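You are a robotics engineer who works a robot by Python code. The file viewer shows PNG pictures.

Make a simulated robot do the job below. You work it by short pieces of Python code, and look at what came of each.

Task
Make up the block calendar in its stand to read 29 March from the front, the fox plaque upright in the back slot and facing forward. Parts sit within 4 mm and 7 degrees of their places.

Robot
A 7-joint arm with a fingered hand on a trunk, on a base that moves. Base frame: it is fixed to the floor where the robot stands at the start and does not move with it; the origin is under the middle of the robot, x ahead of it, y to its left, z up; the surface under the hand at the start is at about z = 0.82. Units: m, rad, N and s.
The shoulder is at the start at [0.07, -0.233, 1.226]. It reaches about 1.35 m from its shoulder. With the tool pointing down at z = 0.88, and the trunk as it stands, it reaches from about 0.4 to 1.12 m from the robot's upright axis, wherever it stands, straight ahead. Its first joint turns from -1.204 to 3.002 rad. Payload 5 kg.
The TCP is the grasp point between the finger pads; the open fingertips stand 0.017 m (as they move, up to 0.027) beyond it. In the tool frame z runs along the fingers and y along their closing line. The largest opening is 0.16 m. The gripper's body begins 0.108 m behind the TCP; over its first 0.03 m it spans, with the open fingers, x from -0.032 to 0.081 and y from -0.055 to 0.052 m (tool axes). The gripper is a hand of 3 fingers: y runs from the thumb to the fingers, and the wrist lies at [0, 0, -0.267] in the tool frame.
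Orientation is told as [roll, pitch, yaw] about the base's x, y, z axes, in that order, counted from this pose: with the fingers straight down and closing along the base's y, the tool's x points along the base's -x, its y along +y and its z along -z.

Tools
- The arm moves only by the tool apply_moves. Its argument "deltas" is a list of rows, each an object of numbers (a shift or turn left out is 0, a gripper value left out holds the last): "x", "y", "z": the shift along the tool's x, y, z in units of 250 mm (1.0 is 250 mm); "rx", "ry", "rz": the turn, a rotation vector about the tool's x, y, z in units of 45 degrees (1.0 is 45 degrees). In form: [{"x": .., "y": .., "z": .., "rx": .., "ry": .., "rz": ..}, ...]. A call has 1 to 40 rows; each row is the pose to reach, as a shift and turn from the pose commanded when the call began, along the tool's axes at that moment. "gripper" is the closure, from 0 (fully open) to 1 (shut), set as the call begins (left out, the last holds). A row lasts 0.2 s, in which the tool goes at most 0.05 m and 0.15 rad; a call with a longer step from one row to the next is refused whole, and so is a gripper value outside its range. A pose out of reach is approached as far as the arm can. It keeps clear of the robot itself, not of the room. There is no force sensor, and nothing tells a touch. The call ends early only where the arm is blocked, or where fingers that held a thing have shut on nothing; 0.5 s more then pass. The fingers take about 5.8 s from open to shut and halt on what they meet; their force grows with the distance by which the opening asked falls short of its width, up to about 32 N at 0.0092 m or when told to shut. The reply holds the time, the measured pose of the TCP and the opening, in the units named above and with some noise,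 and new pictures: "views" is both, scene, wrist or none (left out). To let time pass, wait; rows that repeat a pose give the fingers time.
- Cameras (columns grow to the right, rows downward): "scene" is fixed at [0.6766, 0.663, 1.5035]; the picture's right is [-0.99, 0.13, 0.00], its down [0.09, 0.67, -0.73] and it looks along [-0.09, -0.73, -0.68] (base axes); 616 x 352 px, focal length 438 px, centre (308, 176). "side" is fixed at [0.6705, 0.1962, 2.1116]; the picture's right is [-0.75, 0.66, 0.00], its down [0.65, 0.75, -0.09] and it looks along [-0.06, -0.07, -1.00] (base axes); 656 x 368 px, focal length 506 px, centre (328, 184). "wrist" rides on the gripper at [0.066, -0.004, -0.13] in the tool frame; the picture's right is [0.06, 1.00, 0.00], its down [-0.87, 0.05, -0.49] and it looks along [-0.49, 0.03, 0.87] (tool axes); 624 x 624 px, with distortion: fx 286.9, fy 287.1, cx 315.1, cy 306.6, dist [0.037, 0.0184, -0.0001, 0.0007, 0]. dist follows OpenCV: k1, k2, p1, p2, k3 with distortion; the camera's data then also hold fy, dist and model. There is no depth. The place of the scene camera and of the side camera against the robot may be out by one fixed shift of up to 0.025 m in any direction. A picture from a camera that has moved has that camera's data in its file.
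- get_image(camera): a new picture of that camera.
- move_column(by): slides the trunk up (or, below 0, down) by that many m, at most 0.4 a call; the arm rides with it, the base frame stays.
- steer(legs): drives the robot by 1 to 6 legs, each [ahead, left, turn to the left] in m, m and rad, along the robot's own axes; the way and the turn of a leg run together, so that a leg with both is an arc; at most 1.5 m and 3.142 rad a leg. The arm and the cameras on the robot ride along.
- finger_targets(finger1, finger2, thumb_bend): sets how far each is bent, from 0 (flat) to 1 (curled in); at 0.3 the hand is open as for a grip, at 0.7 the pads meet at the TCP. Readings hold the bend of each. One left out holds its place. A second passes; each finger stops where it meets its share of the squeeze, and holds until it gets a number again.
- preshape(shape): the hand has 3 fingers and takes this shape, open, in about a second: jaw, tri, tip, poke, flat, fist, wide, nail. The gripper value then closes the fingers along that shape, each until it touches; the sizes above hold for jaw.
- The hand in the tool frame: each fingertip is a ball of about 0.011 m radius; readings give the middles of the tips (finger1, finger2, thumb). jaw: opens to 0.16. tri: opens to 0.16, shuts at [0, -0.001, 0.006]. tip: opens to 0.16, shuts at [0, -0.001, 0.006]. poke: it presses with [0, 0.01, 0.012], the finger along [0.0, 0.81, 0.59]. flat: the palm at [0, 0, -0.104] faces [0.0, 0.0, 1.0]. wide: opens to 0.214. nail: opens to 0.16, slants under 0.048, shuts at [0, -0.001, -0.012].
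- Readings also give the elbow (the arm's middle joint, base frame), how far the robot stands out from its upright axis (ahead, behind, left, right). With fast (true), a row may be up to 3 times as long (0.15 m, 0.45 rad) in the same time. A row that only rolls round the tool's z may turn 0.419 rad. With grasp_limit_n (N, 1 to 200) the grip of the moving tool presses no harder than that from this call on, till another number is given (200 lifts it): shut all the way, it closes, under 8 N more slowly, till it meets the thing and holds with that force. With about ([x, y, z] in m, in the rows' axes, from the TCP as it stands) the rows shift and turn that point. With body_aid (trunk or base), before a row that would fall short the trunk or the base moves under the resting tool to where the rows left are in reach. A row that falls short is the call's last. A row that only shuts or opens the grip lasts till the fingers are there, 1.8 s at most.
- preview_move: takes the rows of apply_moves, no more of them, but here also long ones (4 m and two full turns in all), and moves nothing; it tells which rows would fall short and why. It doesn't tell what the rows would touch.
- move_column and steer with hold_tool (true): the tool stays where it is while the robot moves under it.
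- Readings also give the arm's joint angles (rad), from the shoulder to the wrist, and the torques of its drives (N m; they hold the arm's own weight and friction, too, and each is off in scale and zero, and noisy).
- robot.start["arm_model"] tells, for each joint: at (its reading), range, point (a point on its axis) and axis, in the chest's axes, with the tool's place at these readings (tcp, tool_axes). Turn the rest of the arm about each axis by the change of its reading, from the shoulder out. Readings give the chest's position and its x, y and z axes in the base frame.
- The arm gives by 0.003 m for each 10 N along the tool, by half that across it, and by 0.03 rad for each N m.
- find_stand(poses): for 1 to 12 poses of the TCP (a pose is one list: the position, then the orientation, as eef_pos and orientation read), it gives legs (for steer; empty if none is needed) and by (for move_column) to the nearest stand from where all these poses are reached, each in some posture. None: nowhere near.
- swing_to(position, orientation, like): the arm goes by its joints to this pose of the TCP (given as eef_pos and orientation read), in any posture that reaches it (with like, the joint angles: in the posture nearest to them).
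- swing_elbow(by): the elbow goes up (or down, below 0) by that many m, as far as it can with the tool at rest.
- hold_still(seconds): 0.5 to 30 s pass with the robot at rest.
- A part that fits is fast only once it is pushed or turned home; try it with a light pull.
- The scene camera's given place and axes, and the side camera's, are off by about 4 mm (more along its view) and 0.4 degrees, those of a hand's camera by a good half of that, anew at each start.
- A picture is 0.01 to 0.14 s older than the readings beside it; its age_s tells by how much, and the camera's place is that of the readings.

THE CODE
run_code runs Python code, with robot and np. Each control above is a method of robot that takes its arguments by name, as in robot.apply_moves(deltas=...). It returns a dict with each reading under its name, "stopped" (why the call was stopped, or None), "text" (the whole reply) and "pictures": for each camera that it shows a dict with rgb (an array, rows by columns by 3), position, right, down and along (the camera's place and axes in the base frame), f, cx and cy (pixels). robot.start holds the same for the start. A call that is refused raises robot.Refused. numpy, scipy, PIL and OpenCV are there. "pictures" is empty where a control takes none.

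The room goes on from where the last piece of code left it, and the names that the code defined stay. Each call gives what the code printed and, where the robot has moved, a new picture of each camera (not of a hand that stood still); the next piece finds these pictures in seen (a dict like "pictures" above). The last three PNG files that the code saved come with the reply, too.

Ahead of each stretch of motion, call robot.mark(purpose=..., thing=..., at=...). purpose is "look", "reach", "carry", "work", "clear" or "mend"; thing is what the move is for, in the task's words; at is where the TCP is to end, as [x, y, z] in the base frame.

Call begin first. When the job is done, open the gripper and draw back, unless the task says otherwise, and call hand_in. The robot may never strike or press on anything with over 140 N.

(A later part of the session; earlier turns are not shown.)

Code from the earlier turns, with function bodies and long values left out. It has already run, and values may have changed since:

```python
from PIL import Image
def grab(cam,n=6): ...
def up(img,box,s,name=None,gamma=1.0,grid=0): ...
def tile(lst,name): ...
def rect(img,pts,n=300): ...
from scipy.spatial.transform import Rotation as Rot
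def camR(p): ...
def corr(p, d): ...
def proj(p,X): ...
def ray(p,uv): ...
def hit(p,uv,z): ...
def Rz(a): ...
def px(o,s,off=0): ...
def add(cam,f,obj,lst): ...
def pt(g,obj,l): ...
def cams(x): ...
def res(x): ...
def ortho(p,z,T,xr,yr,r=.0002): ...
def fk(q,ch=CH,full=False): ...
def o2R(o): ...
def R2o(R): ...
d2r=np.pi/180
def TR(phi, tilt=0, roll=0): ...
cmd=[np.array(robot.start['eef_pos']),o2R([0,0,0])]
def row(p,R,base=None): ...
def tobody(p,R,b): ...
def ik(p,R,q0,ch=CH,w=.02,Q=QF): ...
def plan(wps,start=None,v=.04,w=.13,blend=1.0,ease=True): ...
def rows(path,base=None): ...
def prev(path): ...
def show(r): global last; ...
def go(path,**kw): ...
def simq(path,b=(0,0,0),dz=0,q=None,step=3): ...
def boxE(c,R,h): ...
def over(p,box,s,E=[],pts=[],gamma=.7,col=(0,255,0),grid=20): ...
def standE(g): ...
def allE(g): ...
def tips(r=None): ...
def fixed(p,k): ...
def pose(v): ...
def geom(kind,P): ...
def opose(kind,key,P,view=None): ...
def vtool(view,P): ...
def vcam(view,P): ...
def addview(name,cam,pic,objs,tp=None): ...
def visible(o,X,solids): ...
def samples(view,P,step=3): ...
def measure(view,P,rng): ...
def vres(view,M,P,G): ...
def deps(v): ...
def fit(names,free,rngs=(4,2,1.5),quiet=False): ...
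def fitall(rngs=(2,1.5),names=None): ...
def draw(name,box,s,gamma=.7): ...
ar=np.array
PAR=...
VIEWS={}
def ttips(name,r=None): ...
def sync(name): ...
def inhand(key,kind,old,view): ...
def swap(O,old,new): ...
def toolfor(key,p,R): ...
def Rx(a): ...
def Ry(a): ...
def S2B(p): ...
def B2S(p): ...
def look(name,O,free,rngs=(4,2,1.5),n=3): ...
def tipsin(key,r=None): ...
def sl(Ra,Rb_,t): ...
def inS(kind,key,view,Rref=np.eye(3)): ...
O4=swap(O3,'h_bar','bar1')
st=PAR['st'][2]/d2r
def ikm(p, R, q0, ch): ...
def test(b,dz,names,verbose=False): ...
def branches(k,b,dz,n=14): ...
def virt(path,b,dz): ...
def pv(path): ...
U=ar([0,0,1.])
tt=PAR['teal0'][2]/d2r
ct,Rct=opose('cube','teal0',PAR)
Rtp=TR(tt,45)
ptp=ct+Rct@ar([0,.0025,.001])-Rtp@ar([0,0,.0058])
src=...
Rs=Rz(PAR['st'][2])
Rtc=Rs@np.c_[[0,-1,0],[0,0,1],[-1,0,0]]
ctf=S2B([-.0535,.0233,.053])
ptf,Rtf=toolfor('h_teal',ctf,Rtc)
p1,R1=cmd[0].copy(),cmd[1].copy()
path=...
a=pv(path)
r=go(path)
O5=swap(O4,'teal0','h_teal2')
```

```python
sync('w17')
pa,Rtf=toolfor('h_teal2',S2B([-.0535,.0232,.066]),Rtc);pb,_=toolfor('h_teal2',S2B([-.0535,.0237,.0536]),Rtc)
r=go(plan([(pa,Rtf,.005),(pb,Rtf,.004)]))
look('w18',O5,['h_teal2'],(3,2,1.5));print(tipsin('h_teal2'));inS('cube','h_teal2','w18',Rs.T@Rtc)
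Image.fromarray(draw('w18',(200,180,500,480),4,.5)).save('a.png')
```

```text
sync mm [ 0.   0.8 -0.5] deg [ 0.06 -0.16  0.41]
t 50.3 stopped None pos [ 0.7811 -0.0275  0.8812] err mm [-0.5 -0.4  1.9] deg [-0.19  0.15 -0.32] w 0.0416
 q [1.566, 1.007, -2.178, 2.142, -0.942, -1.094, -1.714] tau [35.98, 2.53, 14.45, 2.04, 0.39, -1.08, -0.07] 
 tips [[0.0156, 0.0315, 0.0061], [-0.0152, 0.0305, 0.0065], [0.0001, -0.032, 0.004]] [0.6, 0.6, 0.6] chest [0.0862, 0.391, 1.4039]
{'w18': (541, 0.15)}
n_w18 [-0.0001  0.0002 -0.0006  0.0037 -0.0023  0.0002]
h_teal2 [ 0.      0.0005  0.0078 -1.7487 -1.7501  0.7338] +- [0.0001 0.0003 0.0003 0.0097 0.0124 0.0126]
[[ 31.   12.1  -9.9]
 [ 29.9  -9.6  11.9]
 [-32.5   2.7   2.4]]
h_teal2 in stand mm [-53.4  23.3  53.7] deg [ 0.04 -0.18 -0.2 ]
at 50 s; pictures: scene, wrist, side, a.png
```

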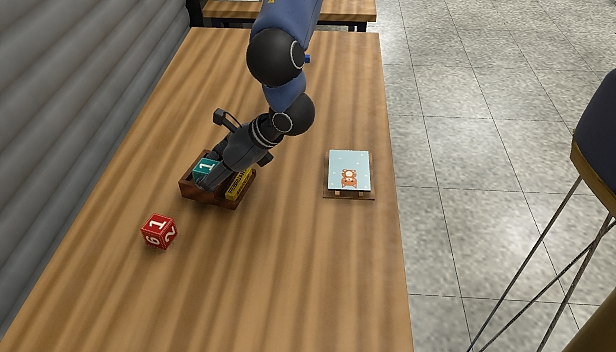

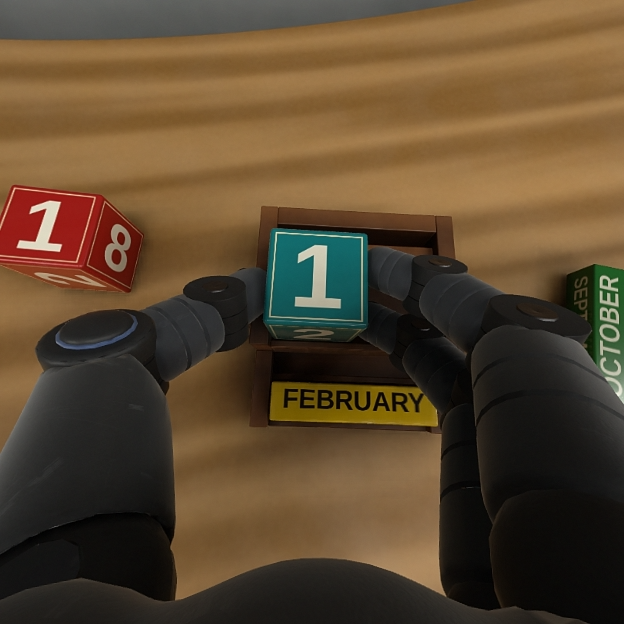

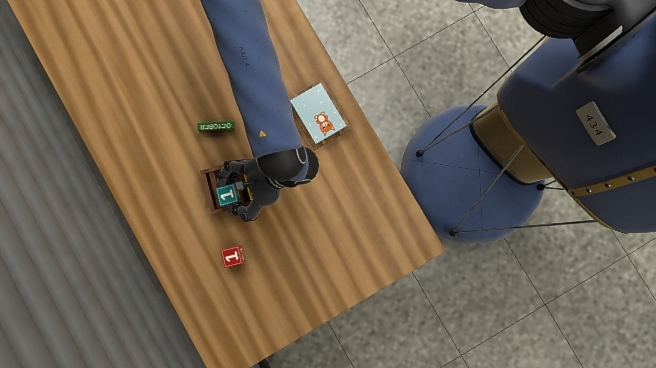

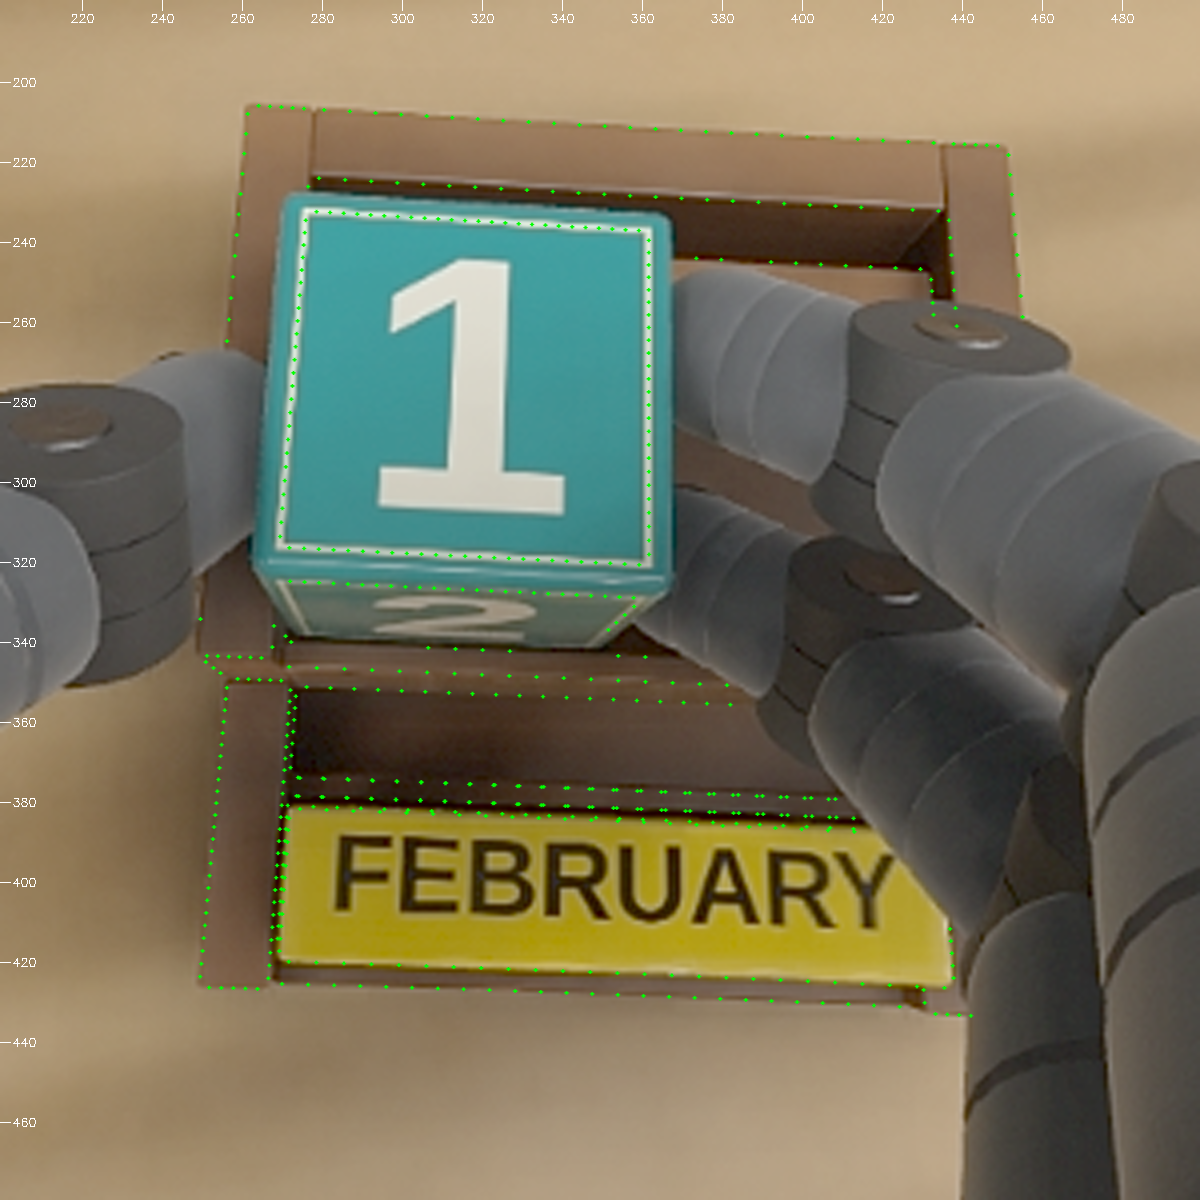

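```python
sync('w18')
robot.mark(purpose='clear',thing='teal number cube (2)',at=(cmd[0]+U*.06).tolist())
r=go([tuple(cmd)],gripper=.64)
p,R=opose('cube','h_teal2',PAR,VIEWS['w18']);PAR['teal1']=np.r_[p,Rot.from_matrix(R).as_rotvec()]
O6=swap(O5,'h_teal2','teal1')
look('w19',O6,['teal1'],(3,2,1.5));inS('cube','teal1','w19',Rs.T@Rtc)
Image.fromarray(draw('w19',(0,170,500,450),3,.5)).save('a.png')
```

```text
sync mm [ 0.  -0.4  0. ] deg [ 0.03 -0.08 -0.17]
t 51.5 stopped None pos [ 0.7813 -0.0274  0.8809] err mm [-0.3  0.1  1.5] deg [-0.15  0.19 -0.07] w 0.0584
 q [1.566, 1.009, -2.18, 2.142, -0.939, -1.093, -1.716] tau [37.67, 2.03, 14.39, 1.34, 0.18, -1.16, 0.06] 
 tips [[0.015, 0.0383, 0.0063], [-0.0148, 0.0401, 0.006], [-0.0005, -0.0414, 0.0047]] [0.56, 0.56, 0.55] chest [0.0863, 0.391, 1.4039]
{'w19': (574, 0.16)}
n_w19 [-0.0001  0.0003 -0.0005  0.0037 -0.0023  0.0002]
teal1 [ 0.7864 -0.0301  0.8739  0.9701 -1.528  -1.5325] +- [0.0001 0.0003 0.0003 0.0106 0.0111 0.0115]
teal1 in stand mm [-53.4  23.6  53.9] deg [ 0.32 -0.03 -0.11]
at 52 s; pictures: scene, wrist, side, a.png
```

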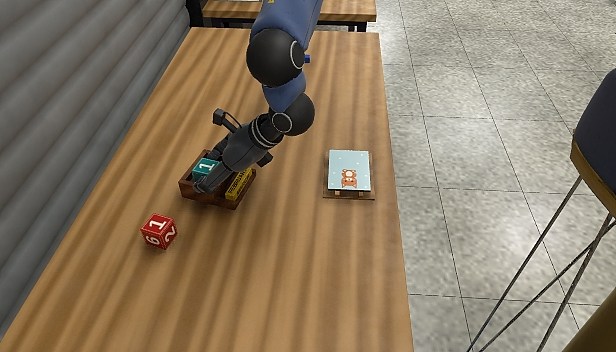

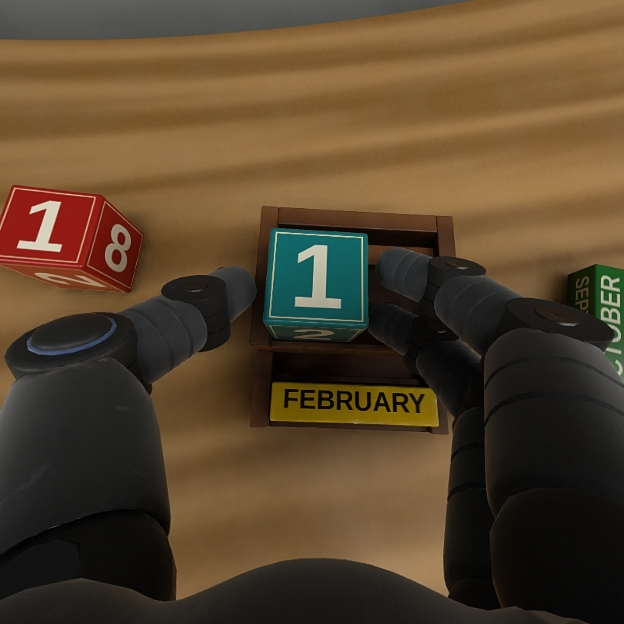

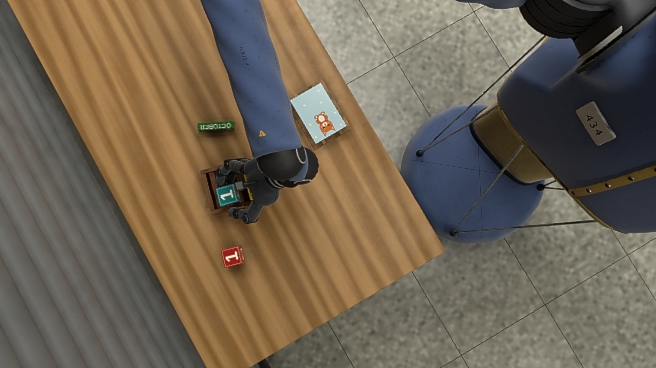

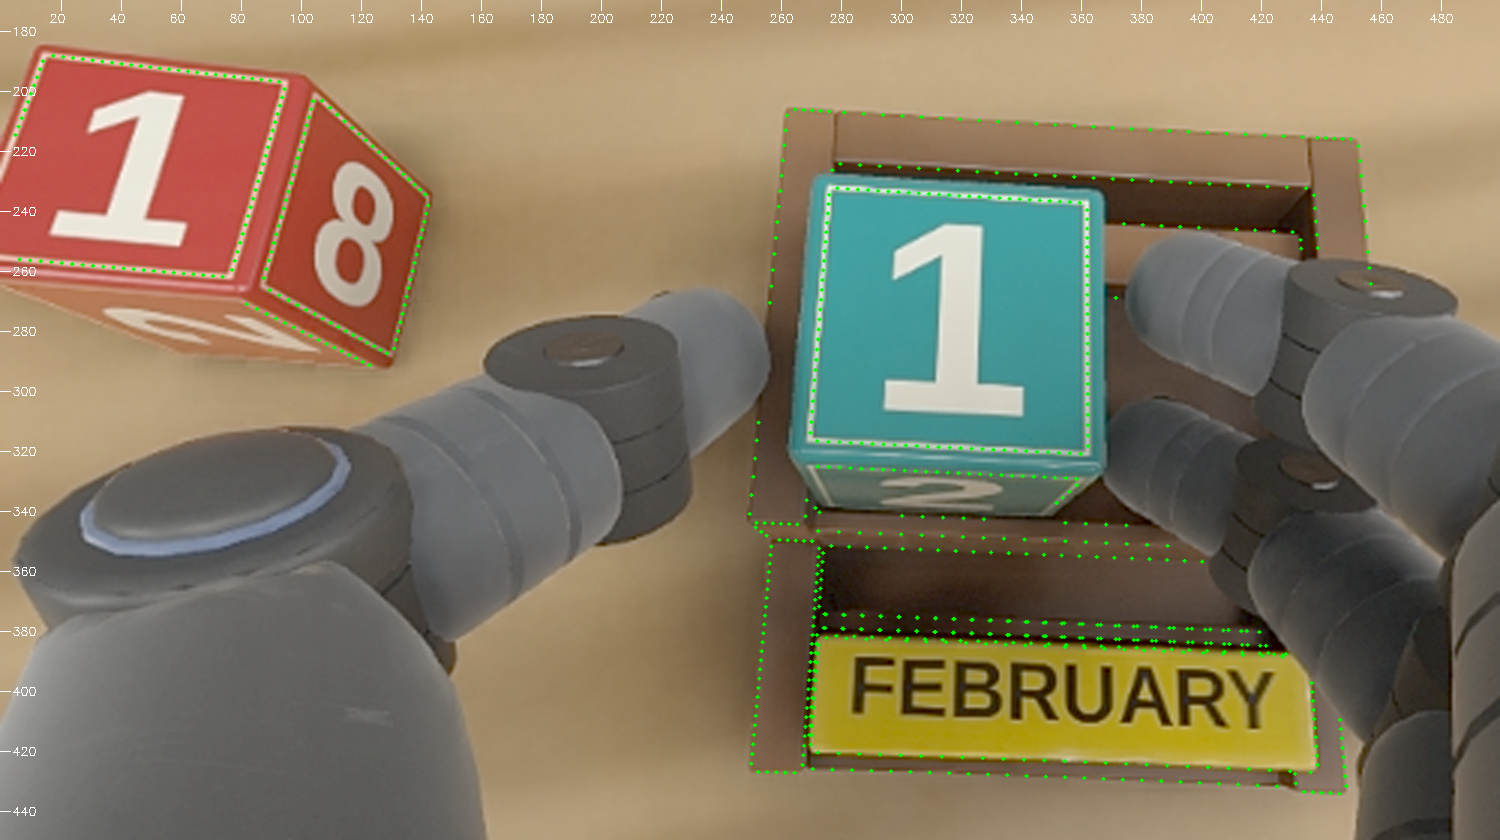

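```python
sync('w19')
cr,Rcr=opose('cube','red1',PAR);Rrp=TR(PAR['red1'][2]/d2r,45)
prp=cr+Rcr@ar([0,.0025,.001])-Rrp@ar([0,0,.0058])
p1,R1=cmd[0].copy(),cmd[1].copy()
pA=p1+Rs@[-.025,0,.055];pB=prp+U*.05+Rs@[-.015,0,0]
path=plan([(pA,R1,.02),((pA+pB)/2+U*.05+Rs@[-.01,0,0],R1@Rz(1.3)),(pB+U*.025,Rrp@Rz(-.4)),(pB,Rrp,.02)],w=.14)
a=pv(path);print(len(path),a)
Rrc=Rs@np.c_[[-1,0,0],[0,0,1],[0,1,0]];crf=S2B([-.0535,-.0228,.0537])
PAR['h_red']=np.r_[Rrp.T@(cr-prp),Rot.from_matrix(Rrp.T@Rcr).as_rotvec()]
prf,Rrf=toolfor('h_red',crf,Rrc);print(Rot.from_matrix(Rrf@TR(180+st,-45).T).as_rotvec()/d2r)
print(pv(path[::3]+[(prp,Rrp),(prp+U*.06,sl(Rrp,Rrf,.1)),(prf+U*.075,sl(Rrp,Rrf,.9)),(prf+U*.05,Rrf),(prf,Rrf)]))
assert 'every' in a
robot.mark(purpose='reach',thing='red number cube (9)',at=prp.tolist())
r=go(path,gripper=.6)
look('w20',O6,[],(5,3,2))
Image.fromarray(draw('w20',(0,100,480,400),3,.5)).save('a.png')
```

```text
sync mm [ 0.3  0.1 -0.3] deg [0.05 0.   0.  ]
27 every row is in reach
[ 0.     -0.      0.0352]
every row is in reach
t 57.4 stopped None pos [0.8576 0.0967 0.8978] err mm [-0.2  1.2  0.1] deg [-0.06  0.51 -0.2 ] w 0.0647
 q [1.55, 0.675, -2.07, 2.004, -1.347, -0.986, 1.899] tau [45.61, 3.22, 16.11, 0.01, -0.57, -1.02, -0.16] 
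 tips [[0.0145, 0.0419, 0.0054], [-0.0153, 0.0417, 0.0062], [-0.0003, -0.044, 0.0035]] [0.54, 0.54, 0.53] chest [0.0875, 0.3925, 1.4039]
{'w20': (347, 0.14)}
n_w20 [-0.0004 -0.0015 -0.0007  0.0022 -0.0006 -0.0007]
at 57 s; pictures: scene, wrist, side, a.png
```

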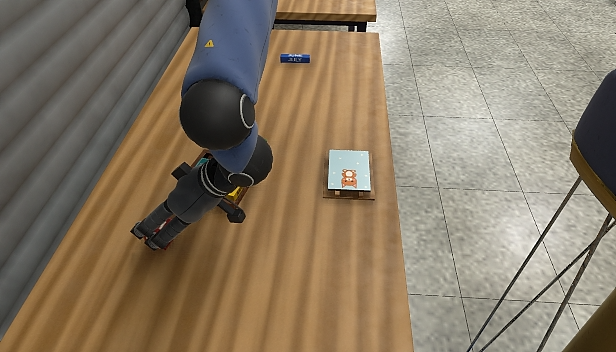

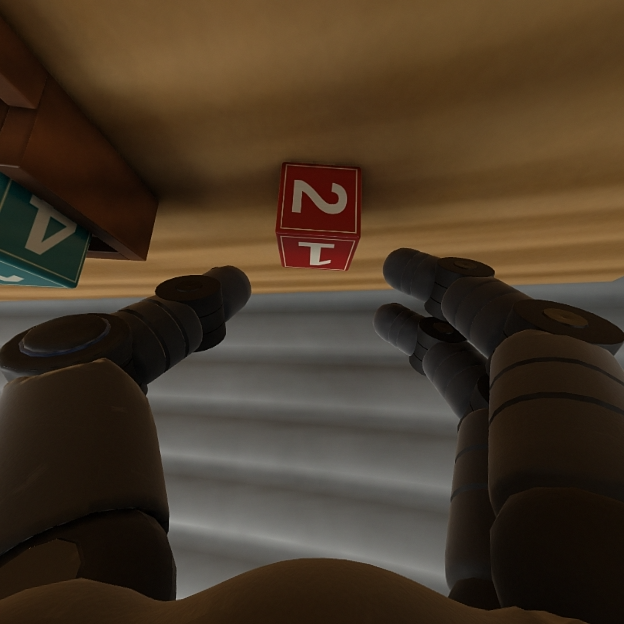

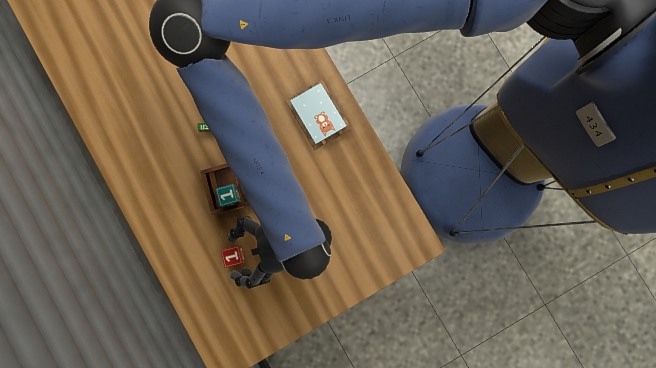

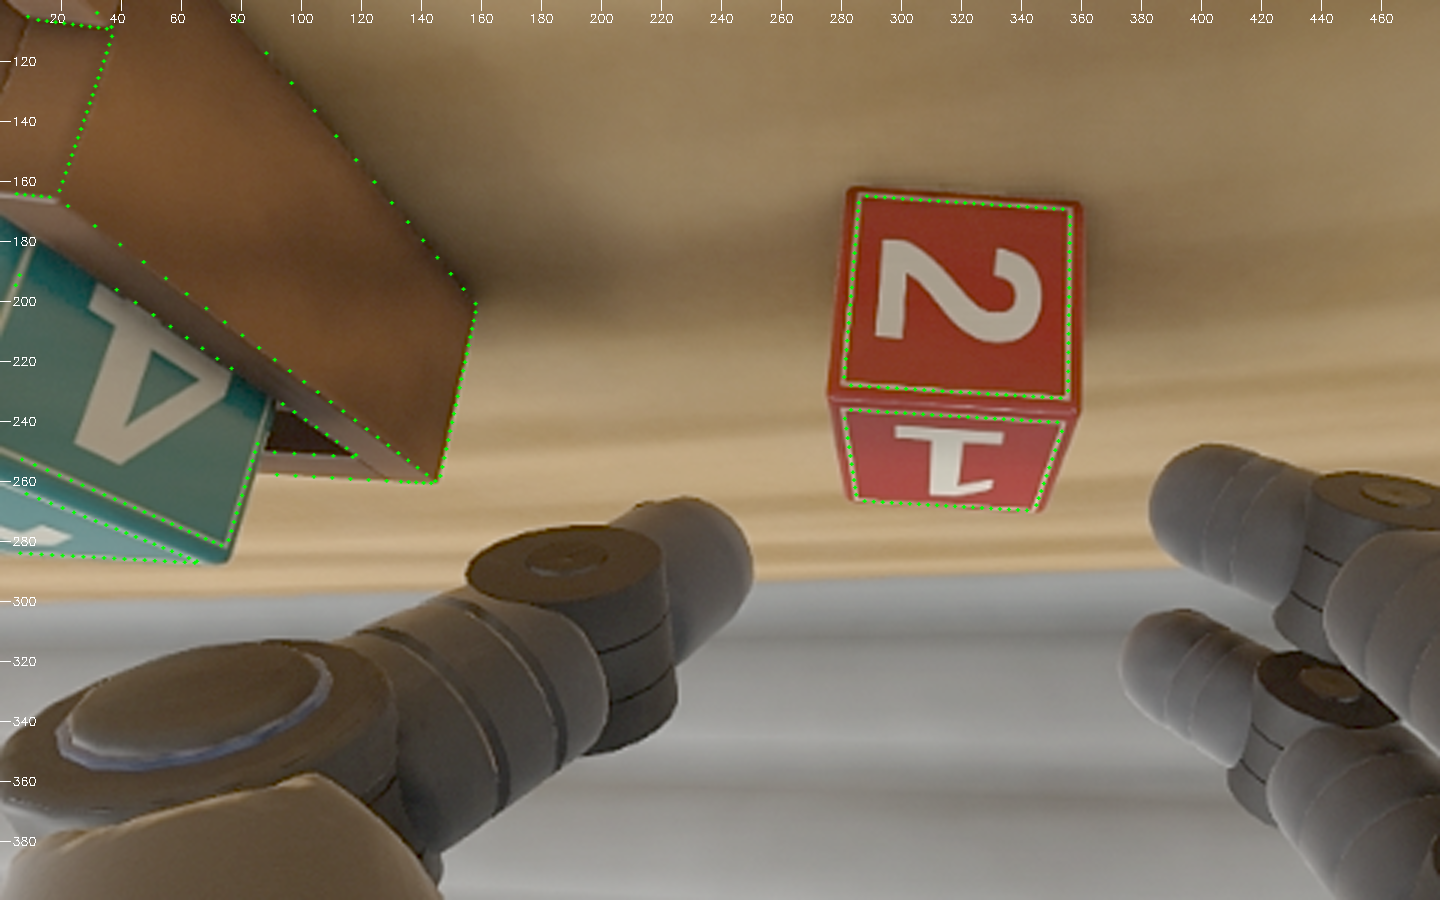

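```python
sync('w20')
prp=cr+Rcr@ar([0,.0036,.0008])-Rrp@ar([0,0,.0058])
r=go(plan([(prp+U*.01,Rrp,.02),(prp,Rrp,.01)]),gripper=.66)
look('w21',O6,[],(4,3,2));T=ar([((t-cr)@Rcr*1e3).round(1) for t,_ in ttips('w21')]);print(T)
assert np.abs(T[:,1:]).max()<14.6 and abs(T[0,0]+T[2,0])<6
sync('w21')
r=go([tuple(cmd)],gripper=.79)
inhand('h_red','cube','red1','w21');print(PAR['h_red'])
O7=swap(O6,'red1','h_red')
look('w22',O7,['h_red'],(3,2,1.5));print(tipsin('h_red'))
Image.fromarray(draw('w22',(200,210,440,360),5,.5)).save('a.png')
```

```text
sync mm [ 0.4 -0.2  1. ] deg [ 0.08  0.42 -0.28]
t 58.6 stopped None pos [0.8715 0.0895 0.8476] err mm [ 1.1 -0.1  0.1] deg [-0.11 -0.04 -0.23] w 0.0536
 q [1.489, 0.675, -2.096, 1.922, -1.187, -1.035, 1.763] tau [44.24, 3.59, 14.42, 1.18, -0.55, -0.32, -0.05] 
 tips [[0.0146, 0.0377, 0.0063], [-0.0161, 0.0382, 0.0062], [0.0004, -0.0389, 0.0052]] [0.57, 0.57, 0.57] chest [0.0875, 0.3925, 1.4036]
{'w21': (183, 0.16)}
n_w21 [-0.     -0.0005  0.001   0.0022 -0.0009 -0.0012]
[[ 37.9  11.8  -9.4]
 [ 38.2  -9.8  12.5]
 [-38.8   3.1   1.4]]
sync mm [ 1.4 -0.6  0.5] deg [-0.01 -0.12 -0.42]
t 59.7 stopped None pos [0.8712 0.0899 0.8476] err mm [-0.6  0.9 -0.4] deg [-0.04 -0.15  0.7 ] w 0.0407
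 q [1.491, 0.681, -2.1, 1.927, -1.164, -1.044, 1.74] tau [43.77, 4.32, 13.27, -0.34, -0.75, -0.47, -0.12] 
 tips [[0.0151, 0.0311, 0.0062], [-0.0156, 0.0318, 0.0061], [0.0005, -0.0318, 0.0048]] [0.6, 0.6, 0.6] chest [0.0873, 0.3928, 1.4035]
[-0.0005 -0.0001  0.0082 -1.7662 -1.7526  0.7328]
{'w22': (186, 0.08)}
n_w22 [ 0.      0.0002 -0.0001 -0.0004 -0.0002 -0.0001]
h_red [-0.0006  0.0006  0.0082 -1.7342 -1.7713  0.7234] +- [0.0001 0.0002 0.0003 0.008  0.0122 0.0125]
[[ 30.3  13.1  -9.7]
 [ 31.4  -8.4  12.2]
 [-32.4   2.5   1.6]]
at 60 s; pictures: scene, wrist, side, a.png
```

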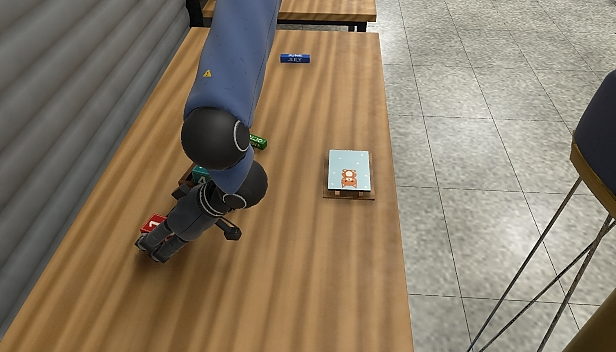

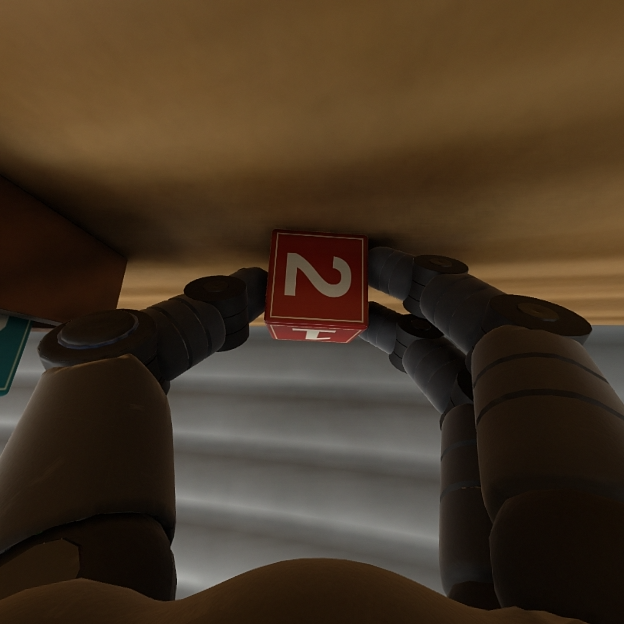

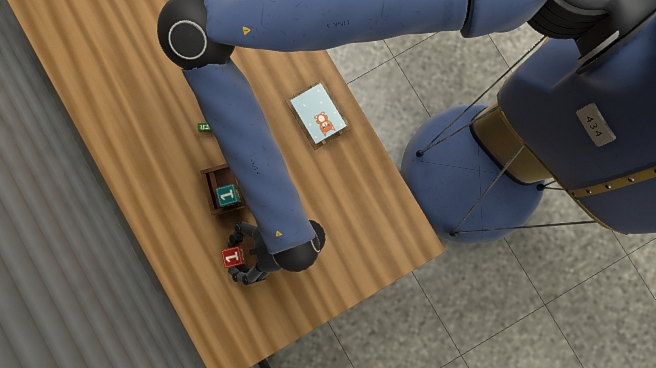

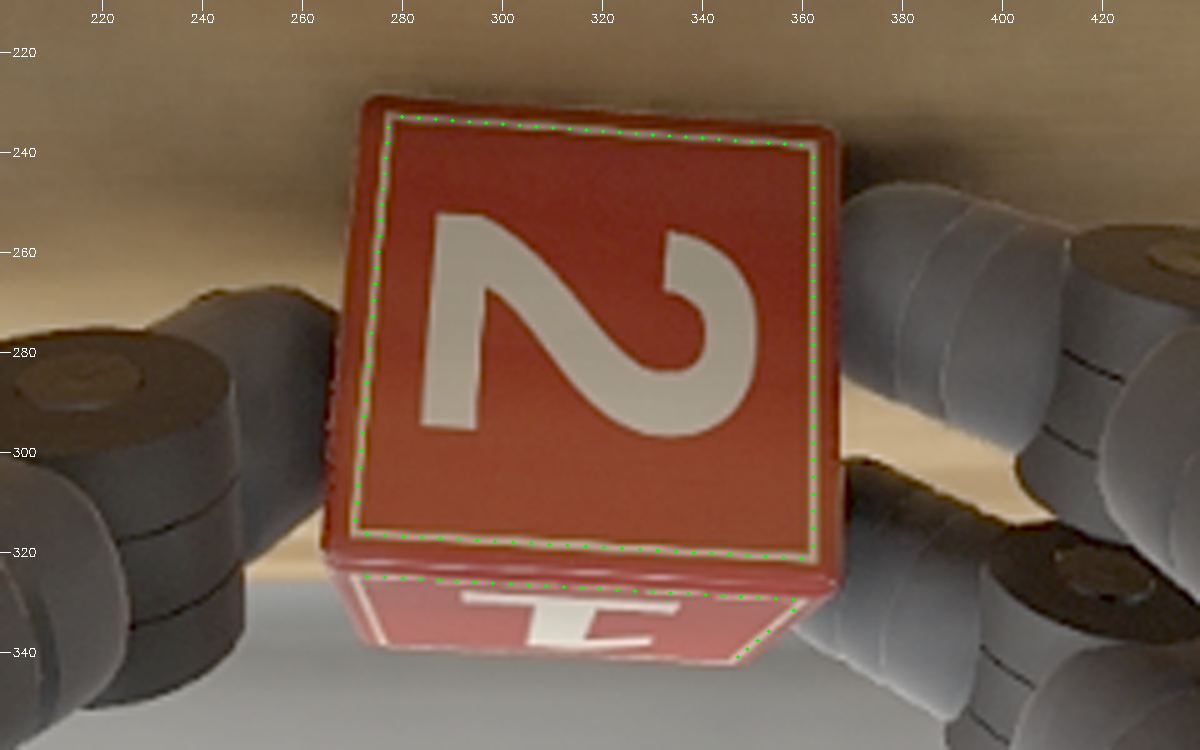

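```python
sync('w22')
prf,Rrf=toolfor('h_red',crf,Rrc)
p1,R1=cmd[0].copy(),cmd[1].copy()
path=plan([(p1+U*.015,R1,.01),(p1+U*.10+Rs@[-.01,-.02,0],sl(R1,Rrf,.35),.025),(prf+U*.072+Rs@[0,.015,0],sl(R1,Rrf,.97),.025),(prf+U*.052,Rrf,.012)],w=.11,blend=2)
a=pv(path);a2=pv(path+[(prf+U*.025,Rrf),(prf,Rrf)]);print(len(path),a,a2);assert 'every' in a2
robot.mark(purpose='carry',thing='red number cube (9)',at=prf.tolist())
r=go(path)
PAR['h_red2']=PAR['h_red'].copy();O7=swap(O6,'red1','h_red2')
if not r['stopped']:
    look('w23',O7,['h_red2'],(5,3,2,1.5));print(tipsin('h_red2'));inS('cube','h_red2','w23',Rs.T@Rrc)
    Image.fromarray(draw('w23',(170,170,470,440),4.5,.5)).save('a.png')
```

```text
sync mm [-0.6  0.6 -0.9] deg [-0.14 -0.23  0.65]
25 every row is in reach every row is in reach
t 65.3 stopped None pos [ 0.7672 -0.0654  0.9309] err mm [-2.2  2.  -1.1] deg [ 0.81 -0.43 -0.1 ] w 0.0407
 q [1.84, 0.405, -2.566, 1.634, -1.456, 0.199, -0.101] tau [53.81, -2.18, 9.87, -7.44, -2.63, -0.04, -0.04] 
 tips [[0.0151, 0.0311, 0.0062], [-0.0149, 0.03, 0.006], [0.0005, -0.0318, 0.0048]] [0.6, 0.6, 0.6] chest [0.0886, 0.3928, 1.4036]
{'w23': (417, 0.14)}
n_w23 [ 0.0003 -0.0007 -0.0008 -0.0008 -0.0023  0.0012]
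h_red2 [-0.0006  0.0003  0.0082 -1.7389 -1.7737  0.7249] +- [0.0001 0.0002 0.0003 0.008  0.0121 0.0125]
[[ 30.5  13.   -9.7]
 [ 29.9  -8.   11.7]
 [-32.2   2.5   1.7]]
h_red2 in stand mm [-55.3 -21.4 103.5] deg [ 1.18 -0.06 -0.12]
at 65 s; pictures: scene, wrist, side, a.png
```

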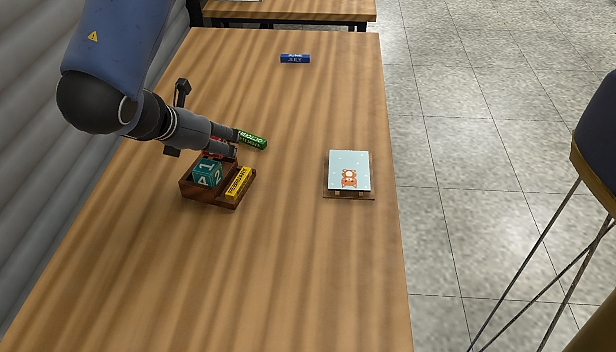

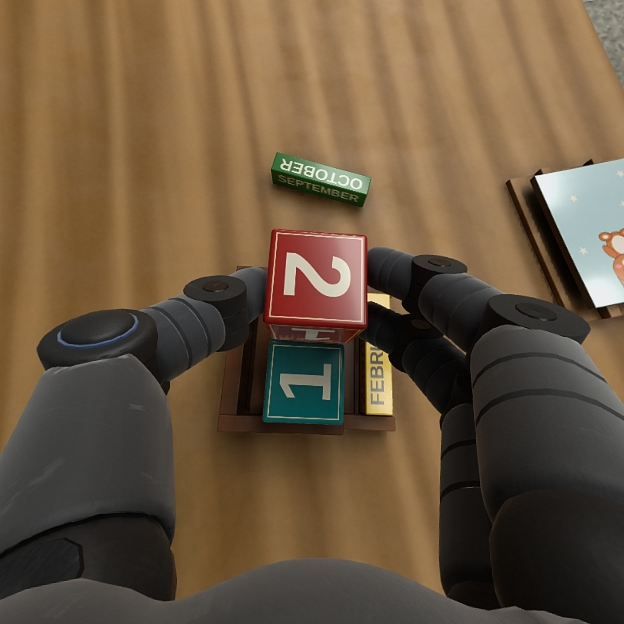

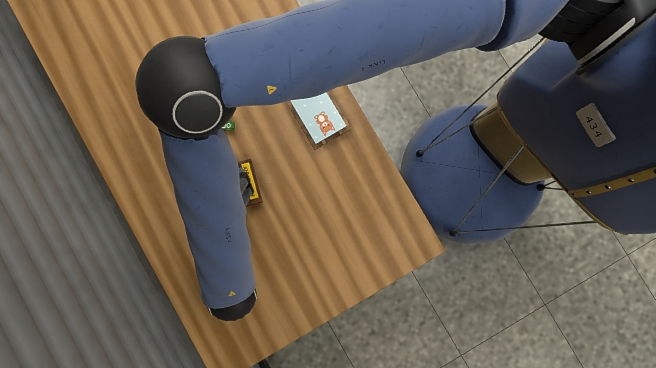

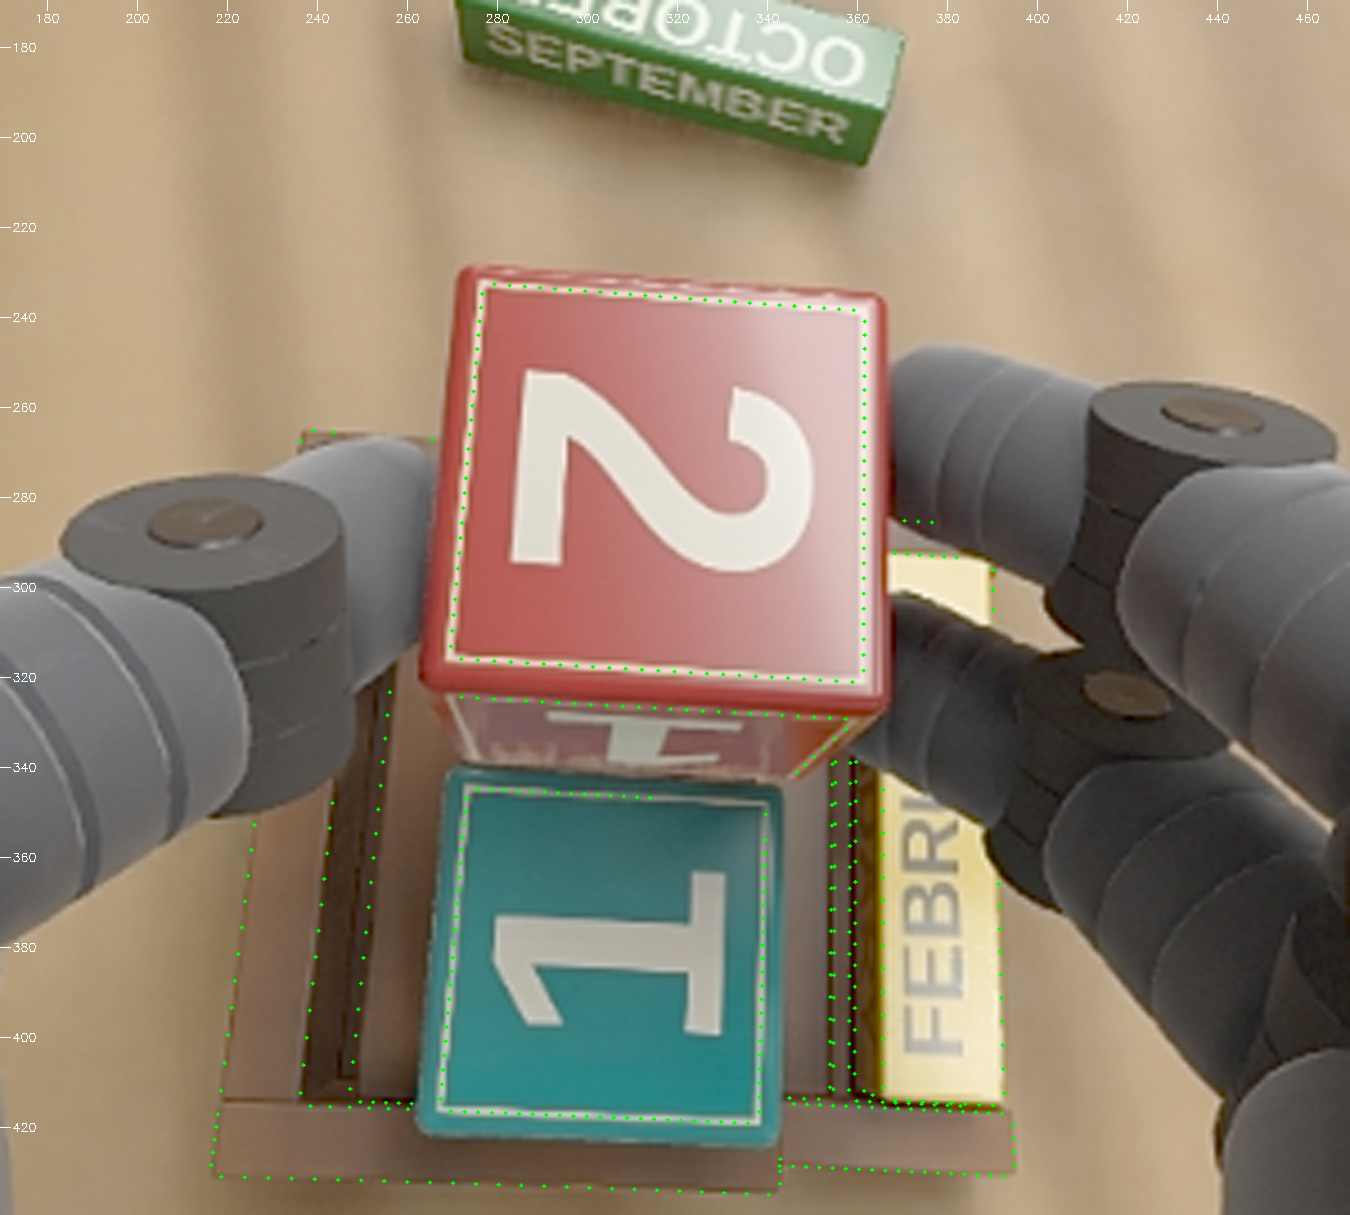

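```python
pa,Rrf=toolfor('h_red2',S2B([-.0535,-.0243,.073]),Rrc)
path=plan([(cmd[0]+Rs@[0,-.002,-.002],Rrf,.004),(pa,Rrf,.007)]);a=pv(path);assert 'every' in a,a
r=go(path)
look('w24',O7,['h_red2'],(4,2,1.5));print(tipsin('h_red2'));inS('cube','h_red2','w24',Rs.T@Rrc)
Image.fromarray(draw('w24',(170,170,470,440),4.5,.5)).save('a.png')
```

```text
t 67.4 stopped None pos [ 0.767  -0.0677  0.9001] err mm [-1.5  1.   0.8] deg [-0.24 -0.03 -0.3 ] w 0.0407
 q [1.777, 0.391, -2.56, 1.585, -1.459, 0.173, -0.098] tau [54.71, 0.04, 9.43, -6.68, -2.56, 0.01, -0.05] 
 tips [[0.0151, 0.0311, 0.0062], [-0.0149, 0.03, 0.006], [0.0005, -0.0318, 0.0048]] [0.6, 0.6, 0.6] chest [0.0878, 0.3928, 1.4051]
{'w24': (401, 0.16)}
n_w24 [-0.0003 -0.0005 -0.0006 -0.0004 -0.0018  0.0012]
h_red2 [-0.0006  0.0003  0.0082 -1.7407 -1.7727  0.7264] +- [0.0001 0.0003 0.0003 0.0121 0.0126 0.0128]
[[ 30.5  13.   -9.7]
 [ 29.8  -8.   11.7]
 [-32.2   2.6   1.8]]
h_red2 in stand mm [-54.5 -24.2  72. ] deg [-0.21 -0.1  -0.23]
at 67 s; pictures: scene, wrist, side, a.png
```

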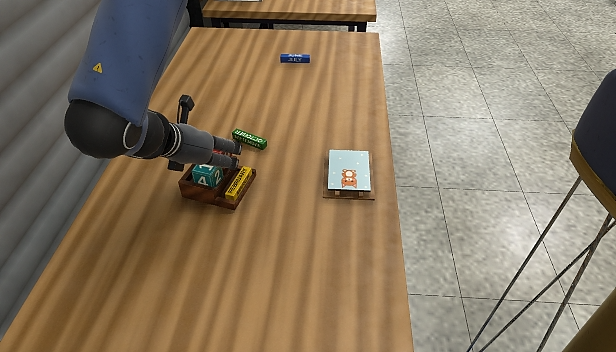

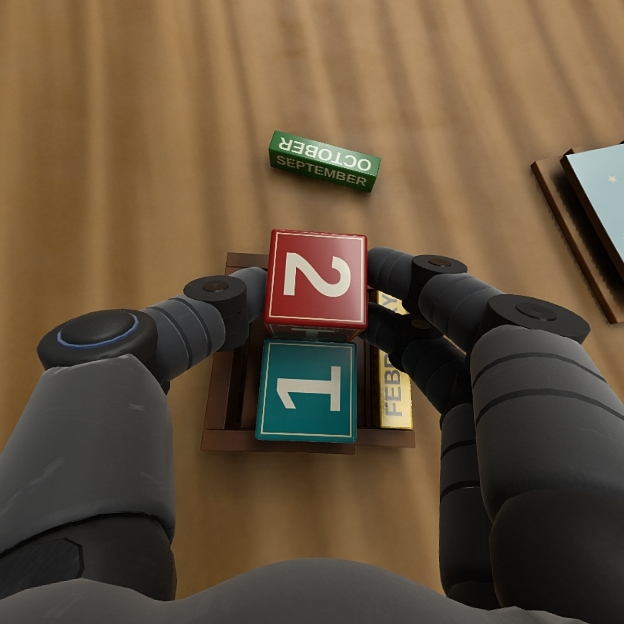

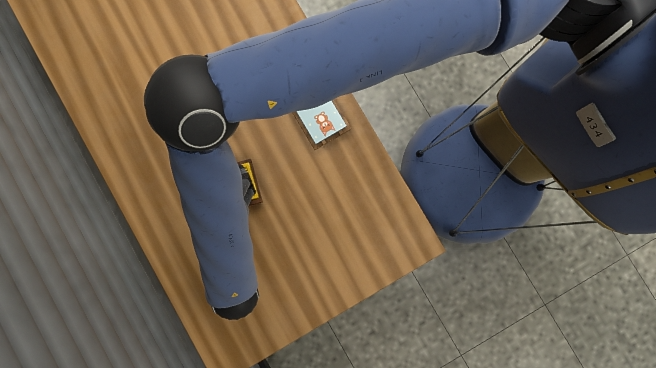

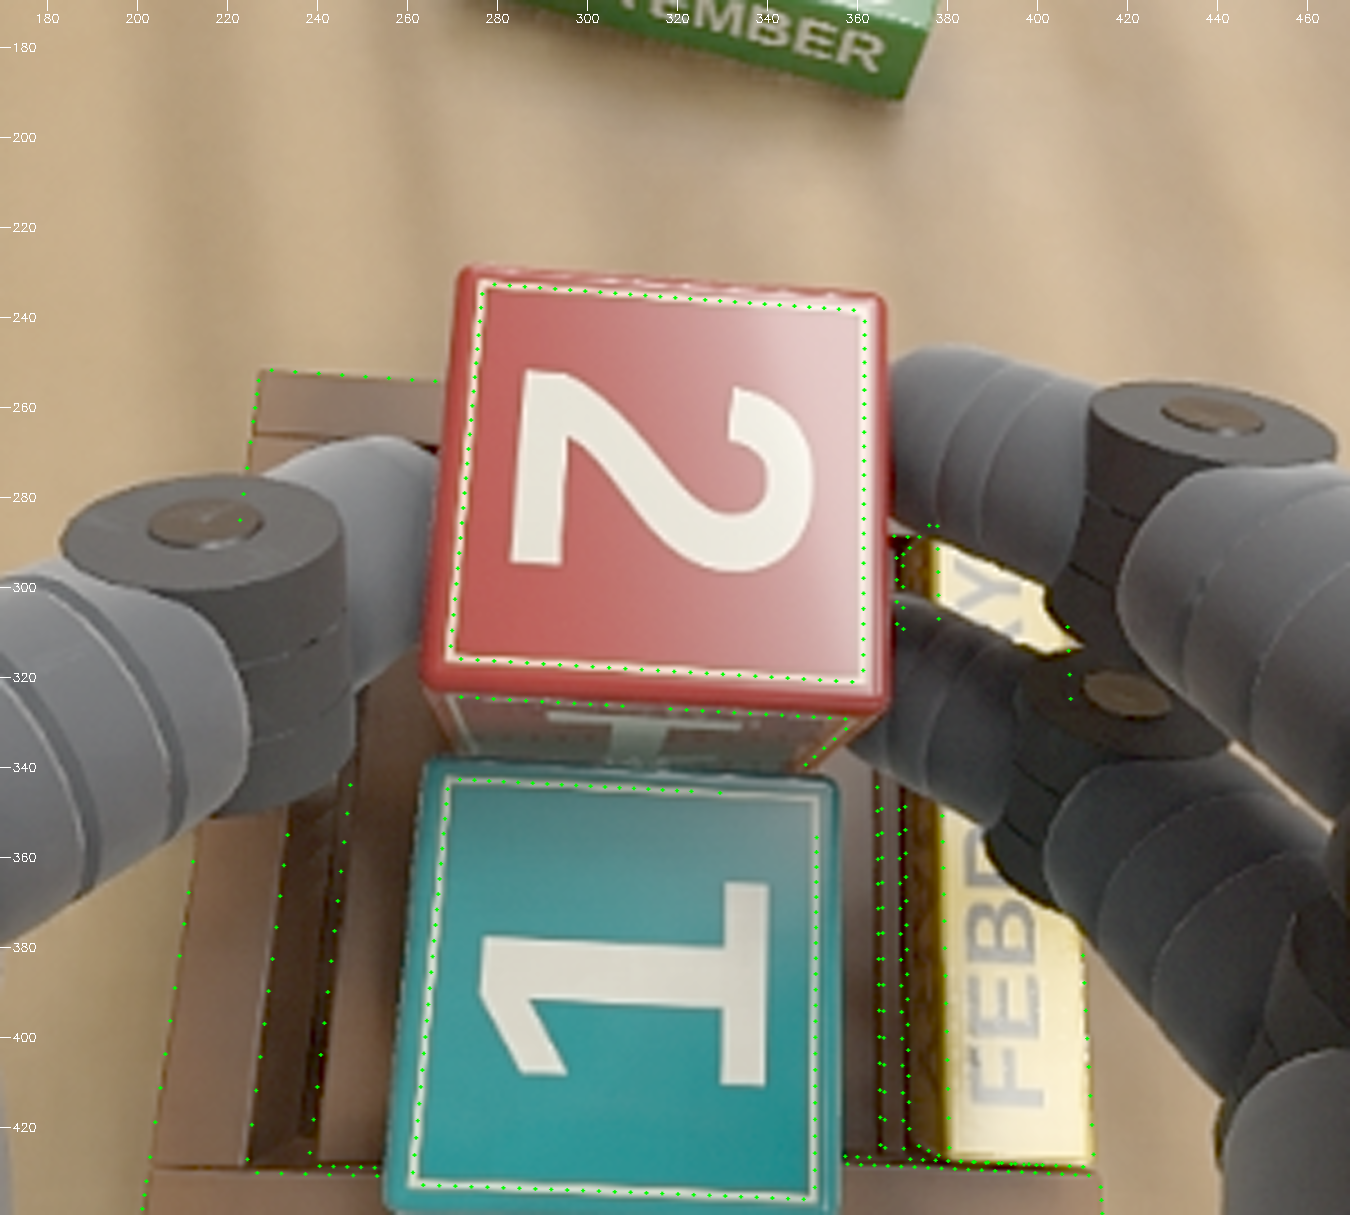

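```python
sync('w24')
pa,Rrf=toolfor('h_red2',S2B([-.0536,-.0227,.069]),Rrc);pb,_=toolfor('h_red2',S2B([-.0536,-.0228,.0542]),Rrc)
r=go(plan([(pa,Rrf,.002),(pb,Rrf,.004)]))
look('w25',O7,['h_red2'],(3,2,1.5));print(tipsin('h_red2'));inS('cube','h_red2','w25',Rs.T@Rrc)
Image.fromarray(draw('w25',(170,200,470,480),4.5,.5)).save('a.png')
```

```text
sync mm [-0.9  0.6 -1. ] deg [-0.27 -0.1  -0.19]
t 69.3 stopped None pos [ 0.7696 -0.0679  0.8861] err mm [ 0.5 -0.7  5.6] deg [-0.08  0.33 -0.05] w 0.041
 q [1.752, 0.384, -2.56, 1.56, -1.45, 0.166, -0.106] tau [50.36, -1.0, 10.25, -5.92, -0.1, -0.07, 0.02] 
 tips [[0.0154, 0.033, 0.006], [-0.0149, 0.03, 0.006], [0.0007, -0.0313, 0.0043]] [0.59, 0.6, 0.6] chest [0.0887, 0.3945, 1.4037]
{'w25': (353, 0.18)}
n_w25 [-0.0008  0.0002 -0.0023 -0.0009 -0.0028  0.0023]
h_red2 [ 0.0012 -0.0025  0.0064 -1.6521 -1.8398  0.6721] +- [0.0002 0.0005 0.0015 0.0285 0.019  0.0256]
[[ 34.2  14.2  -9.5]
 [ 33.4  -7.5  11.8]
 [-28.8  -2.1   1.6]]
h_red2 in stand mm [-50.9 -22.9  60. ] deg [ 0.3  -5.26  0.66]
at 69 s; pictures: scene, wrist, side, a.png
```

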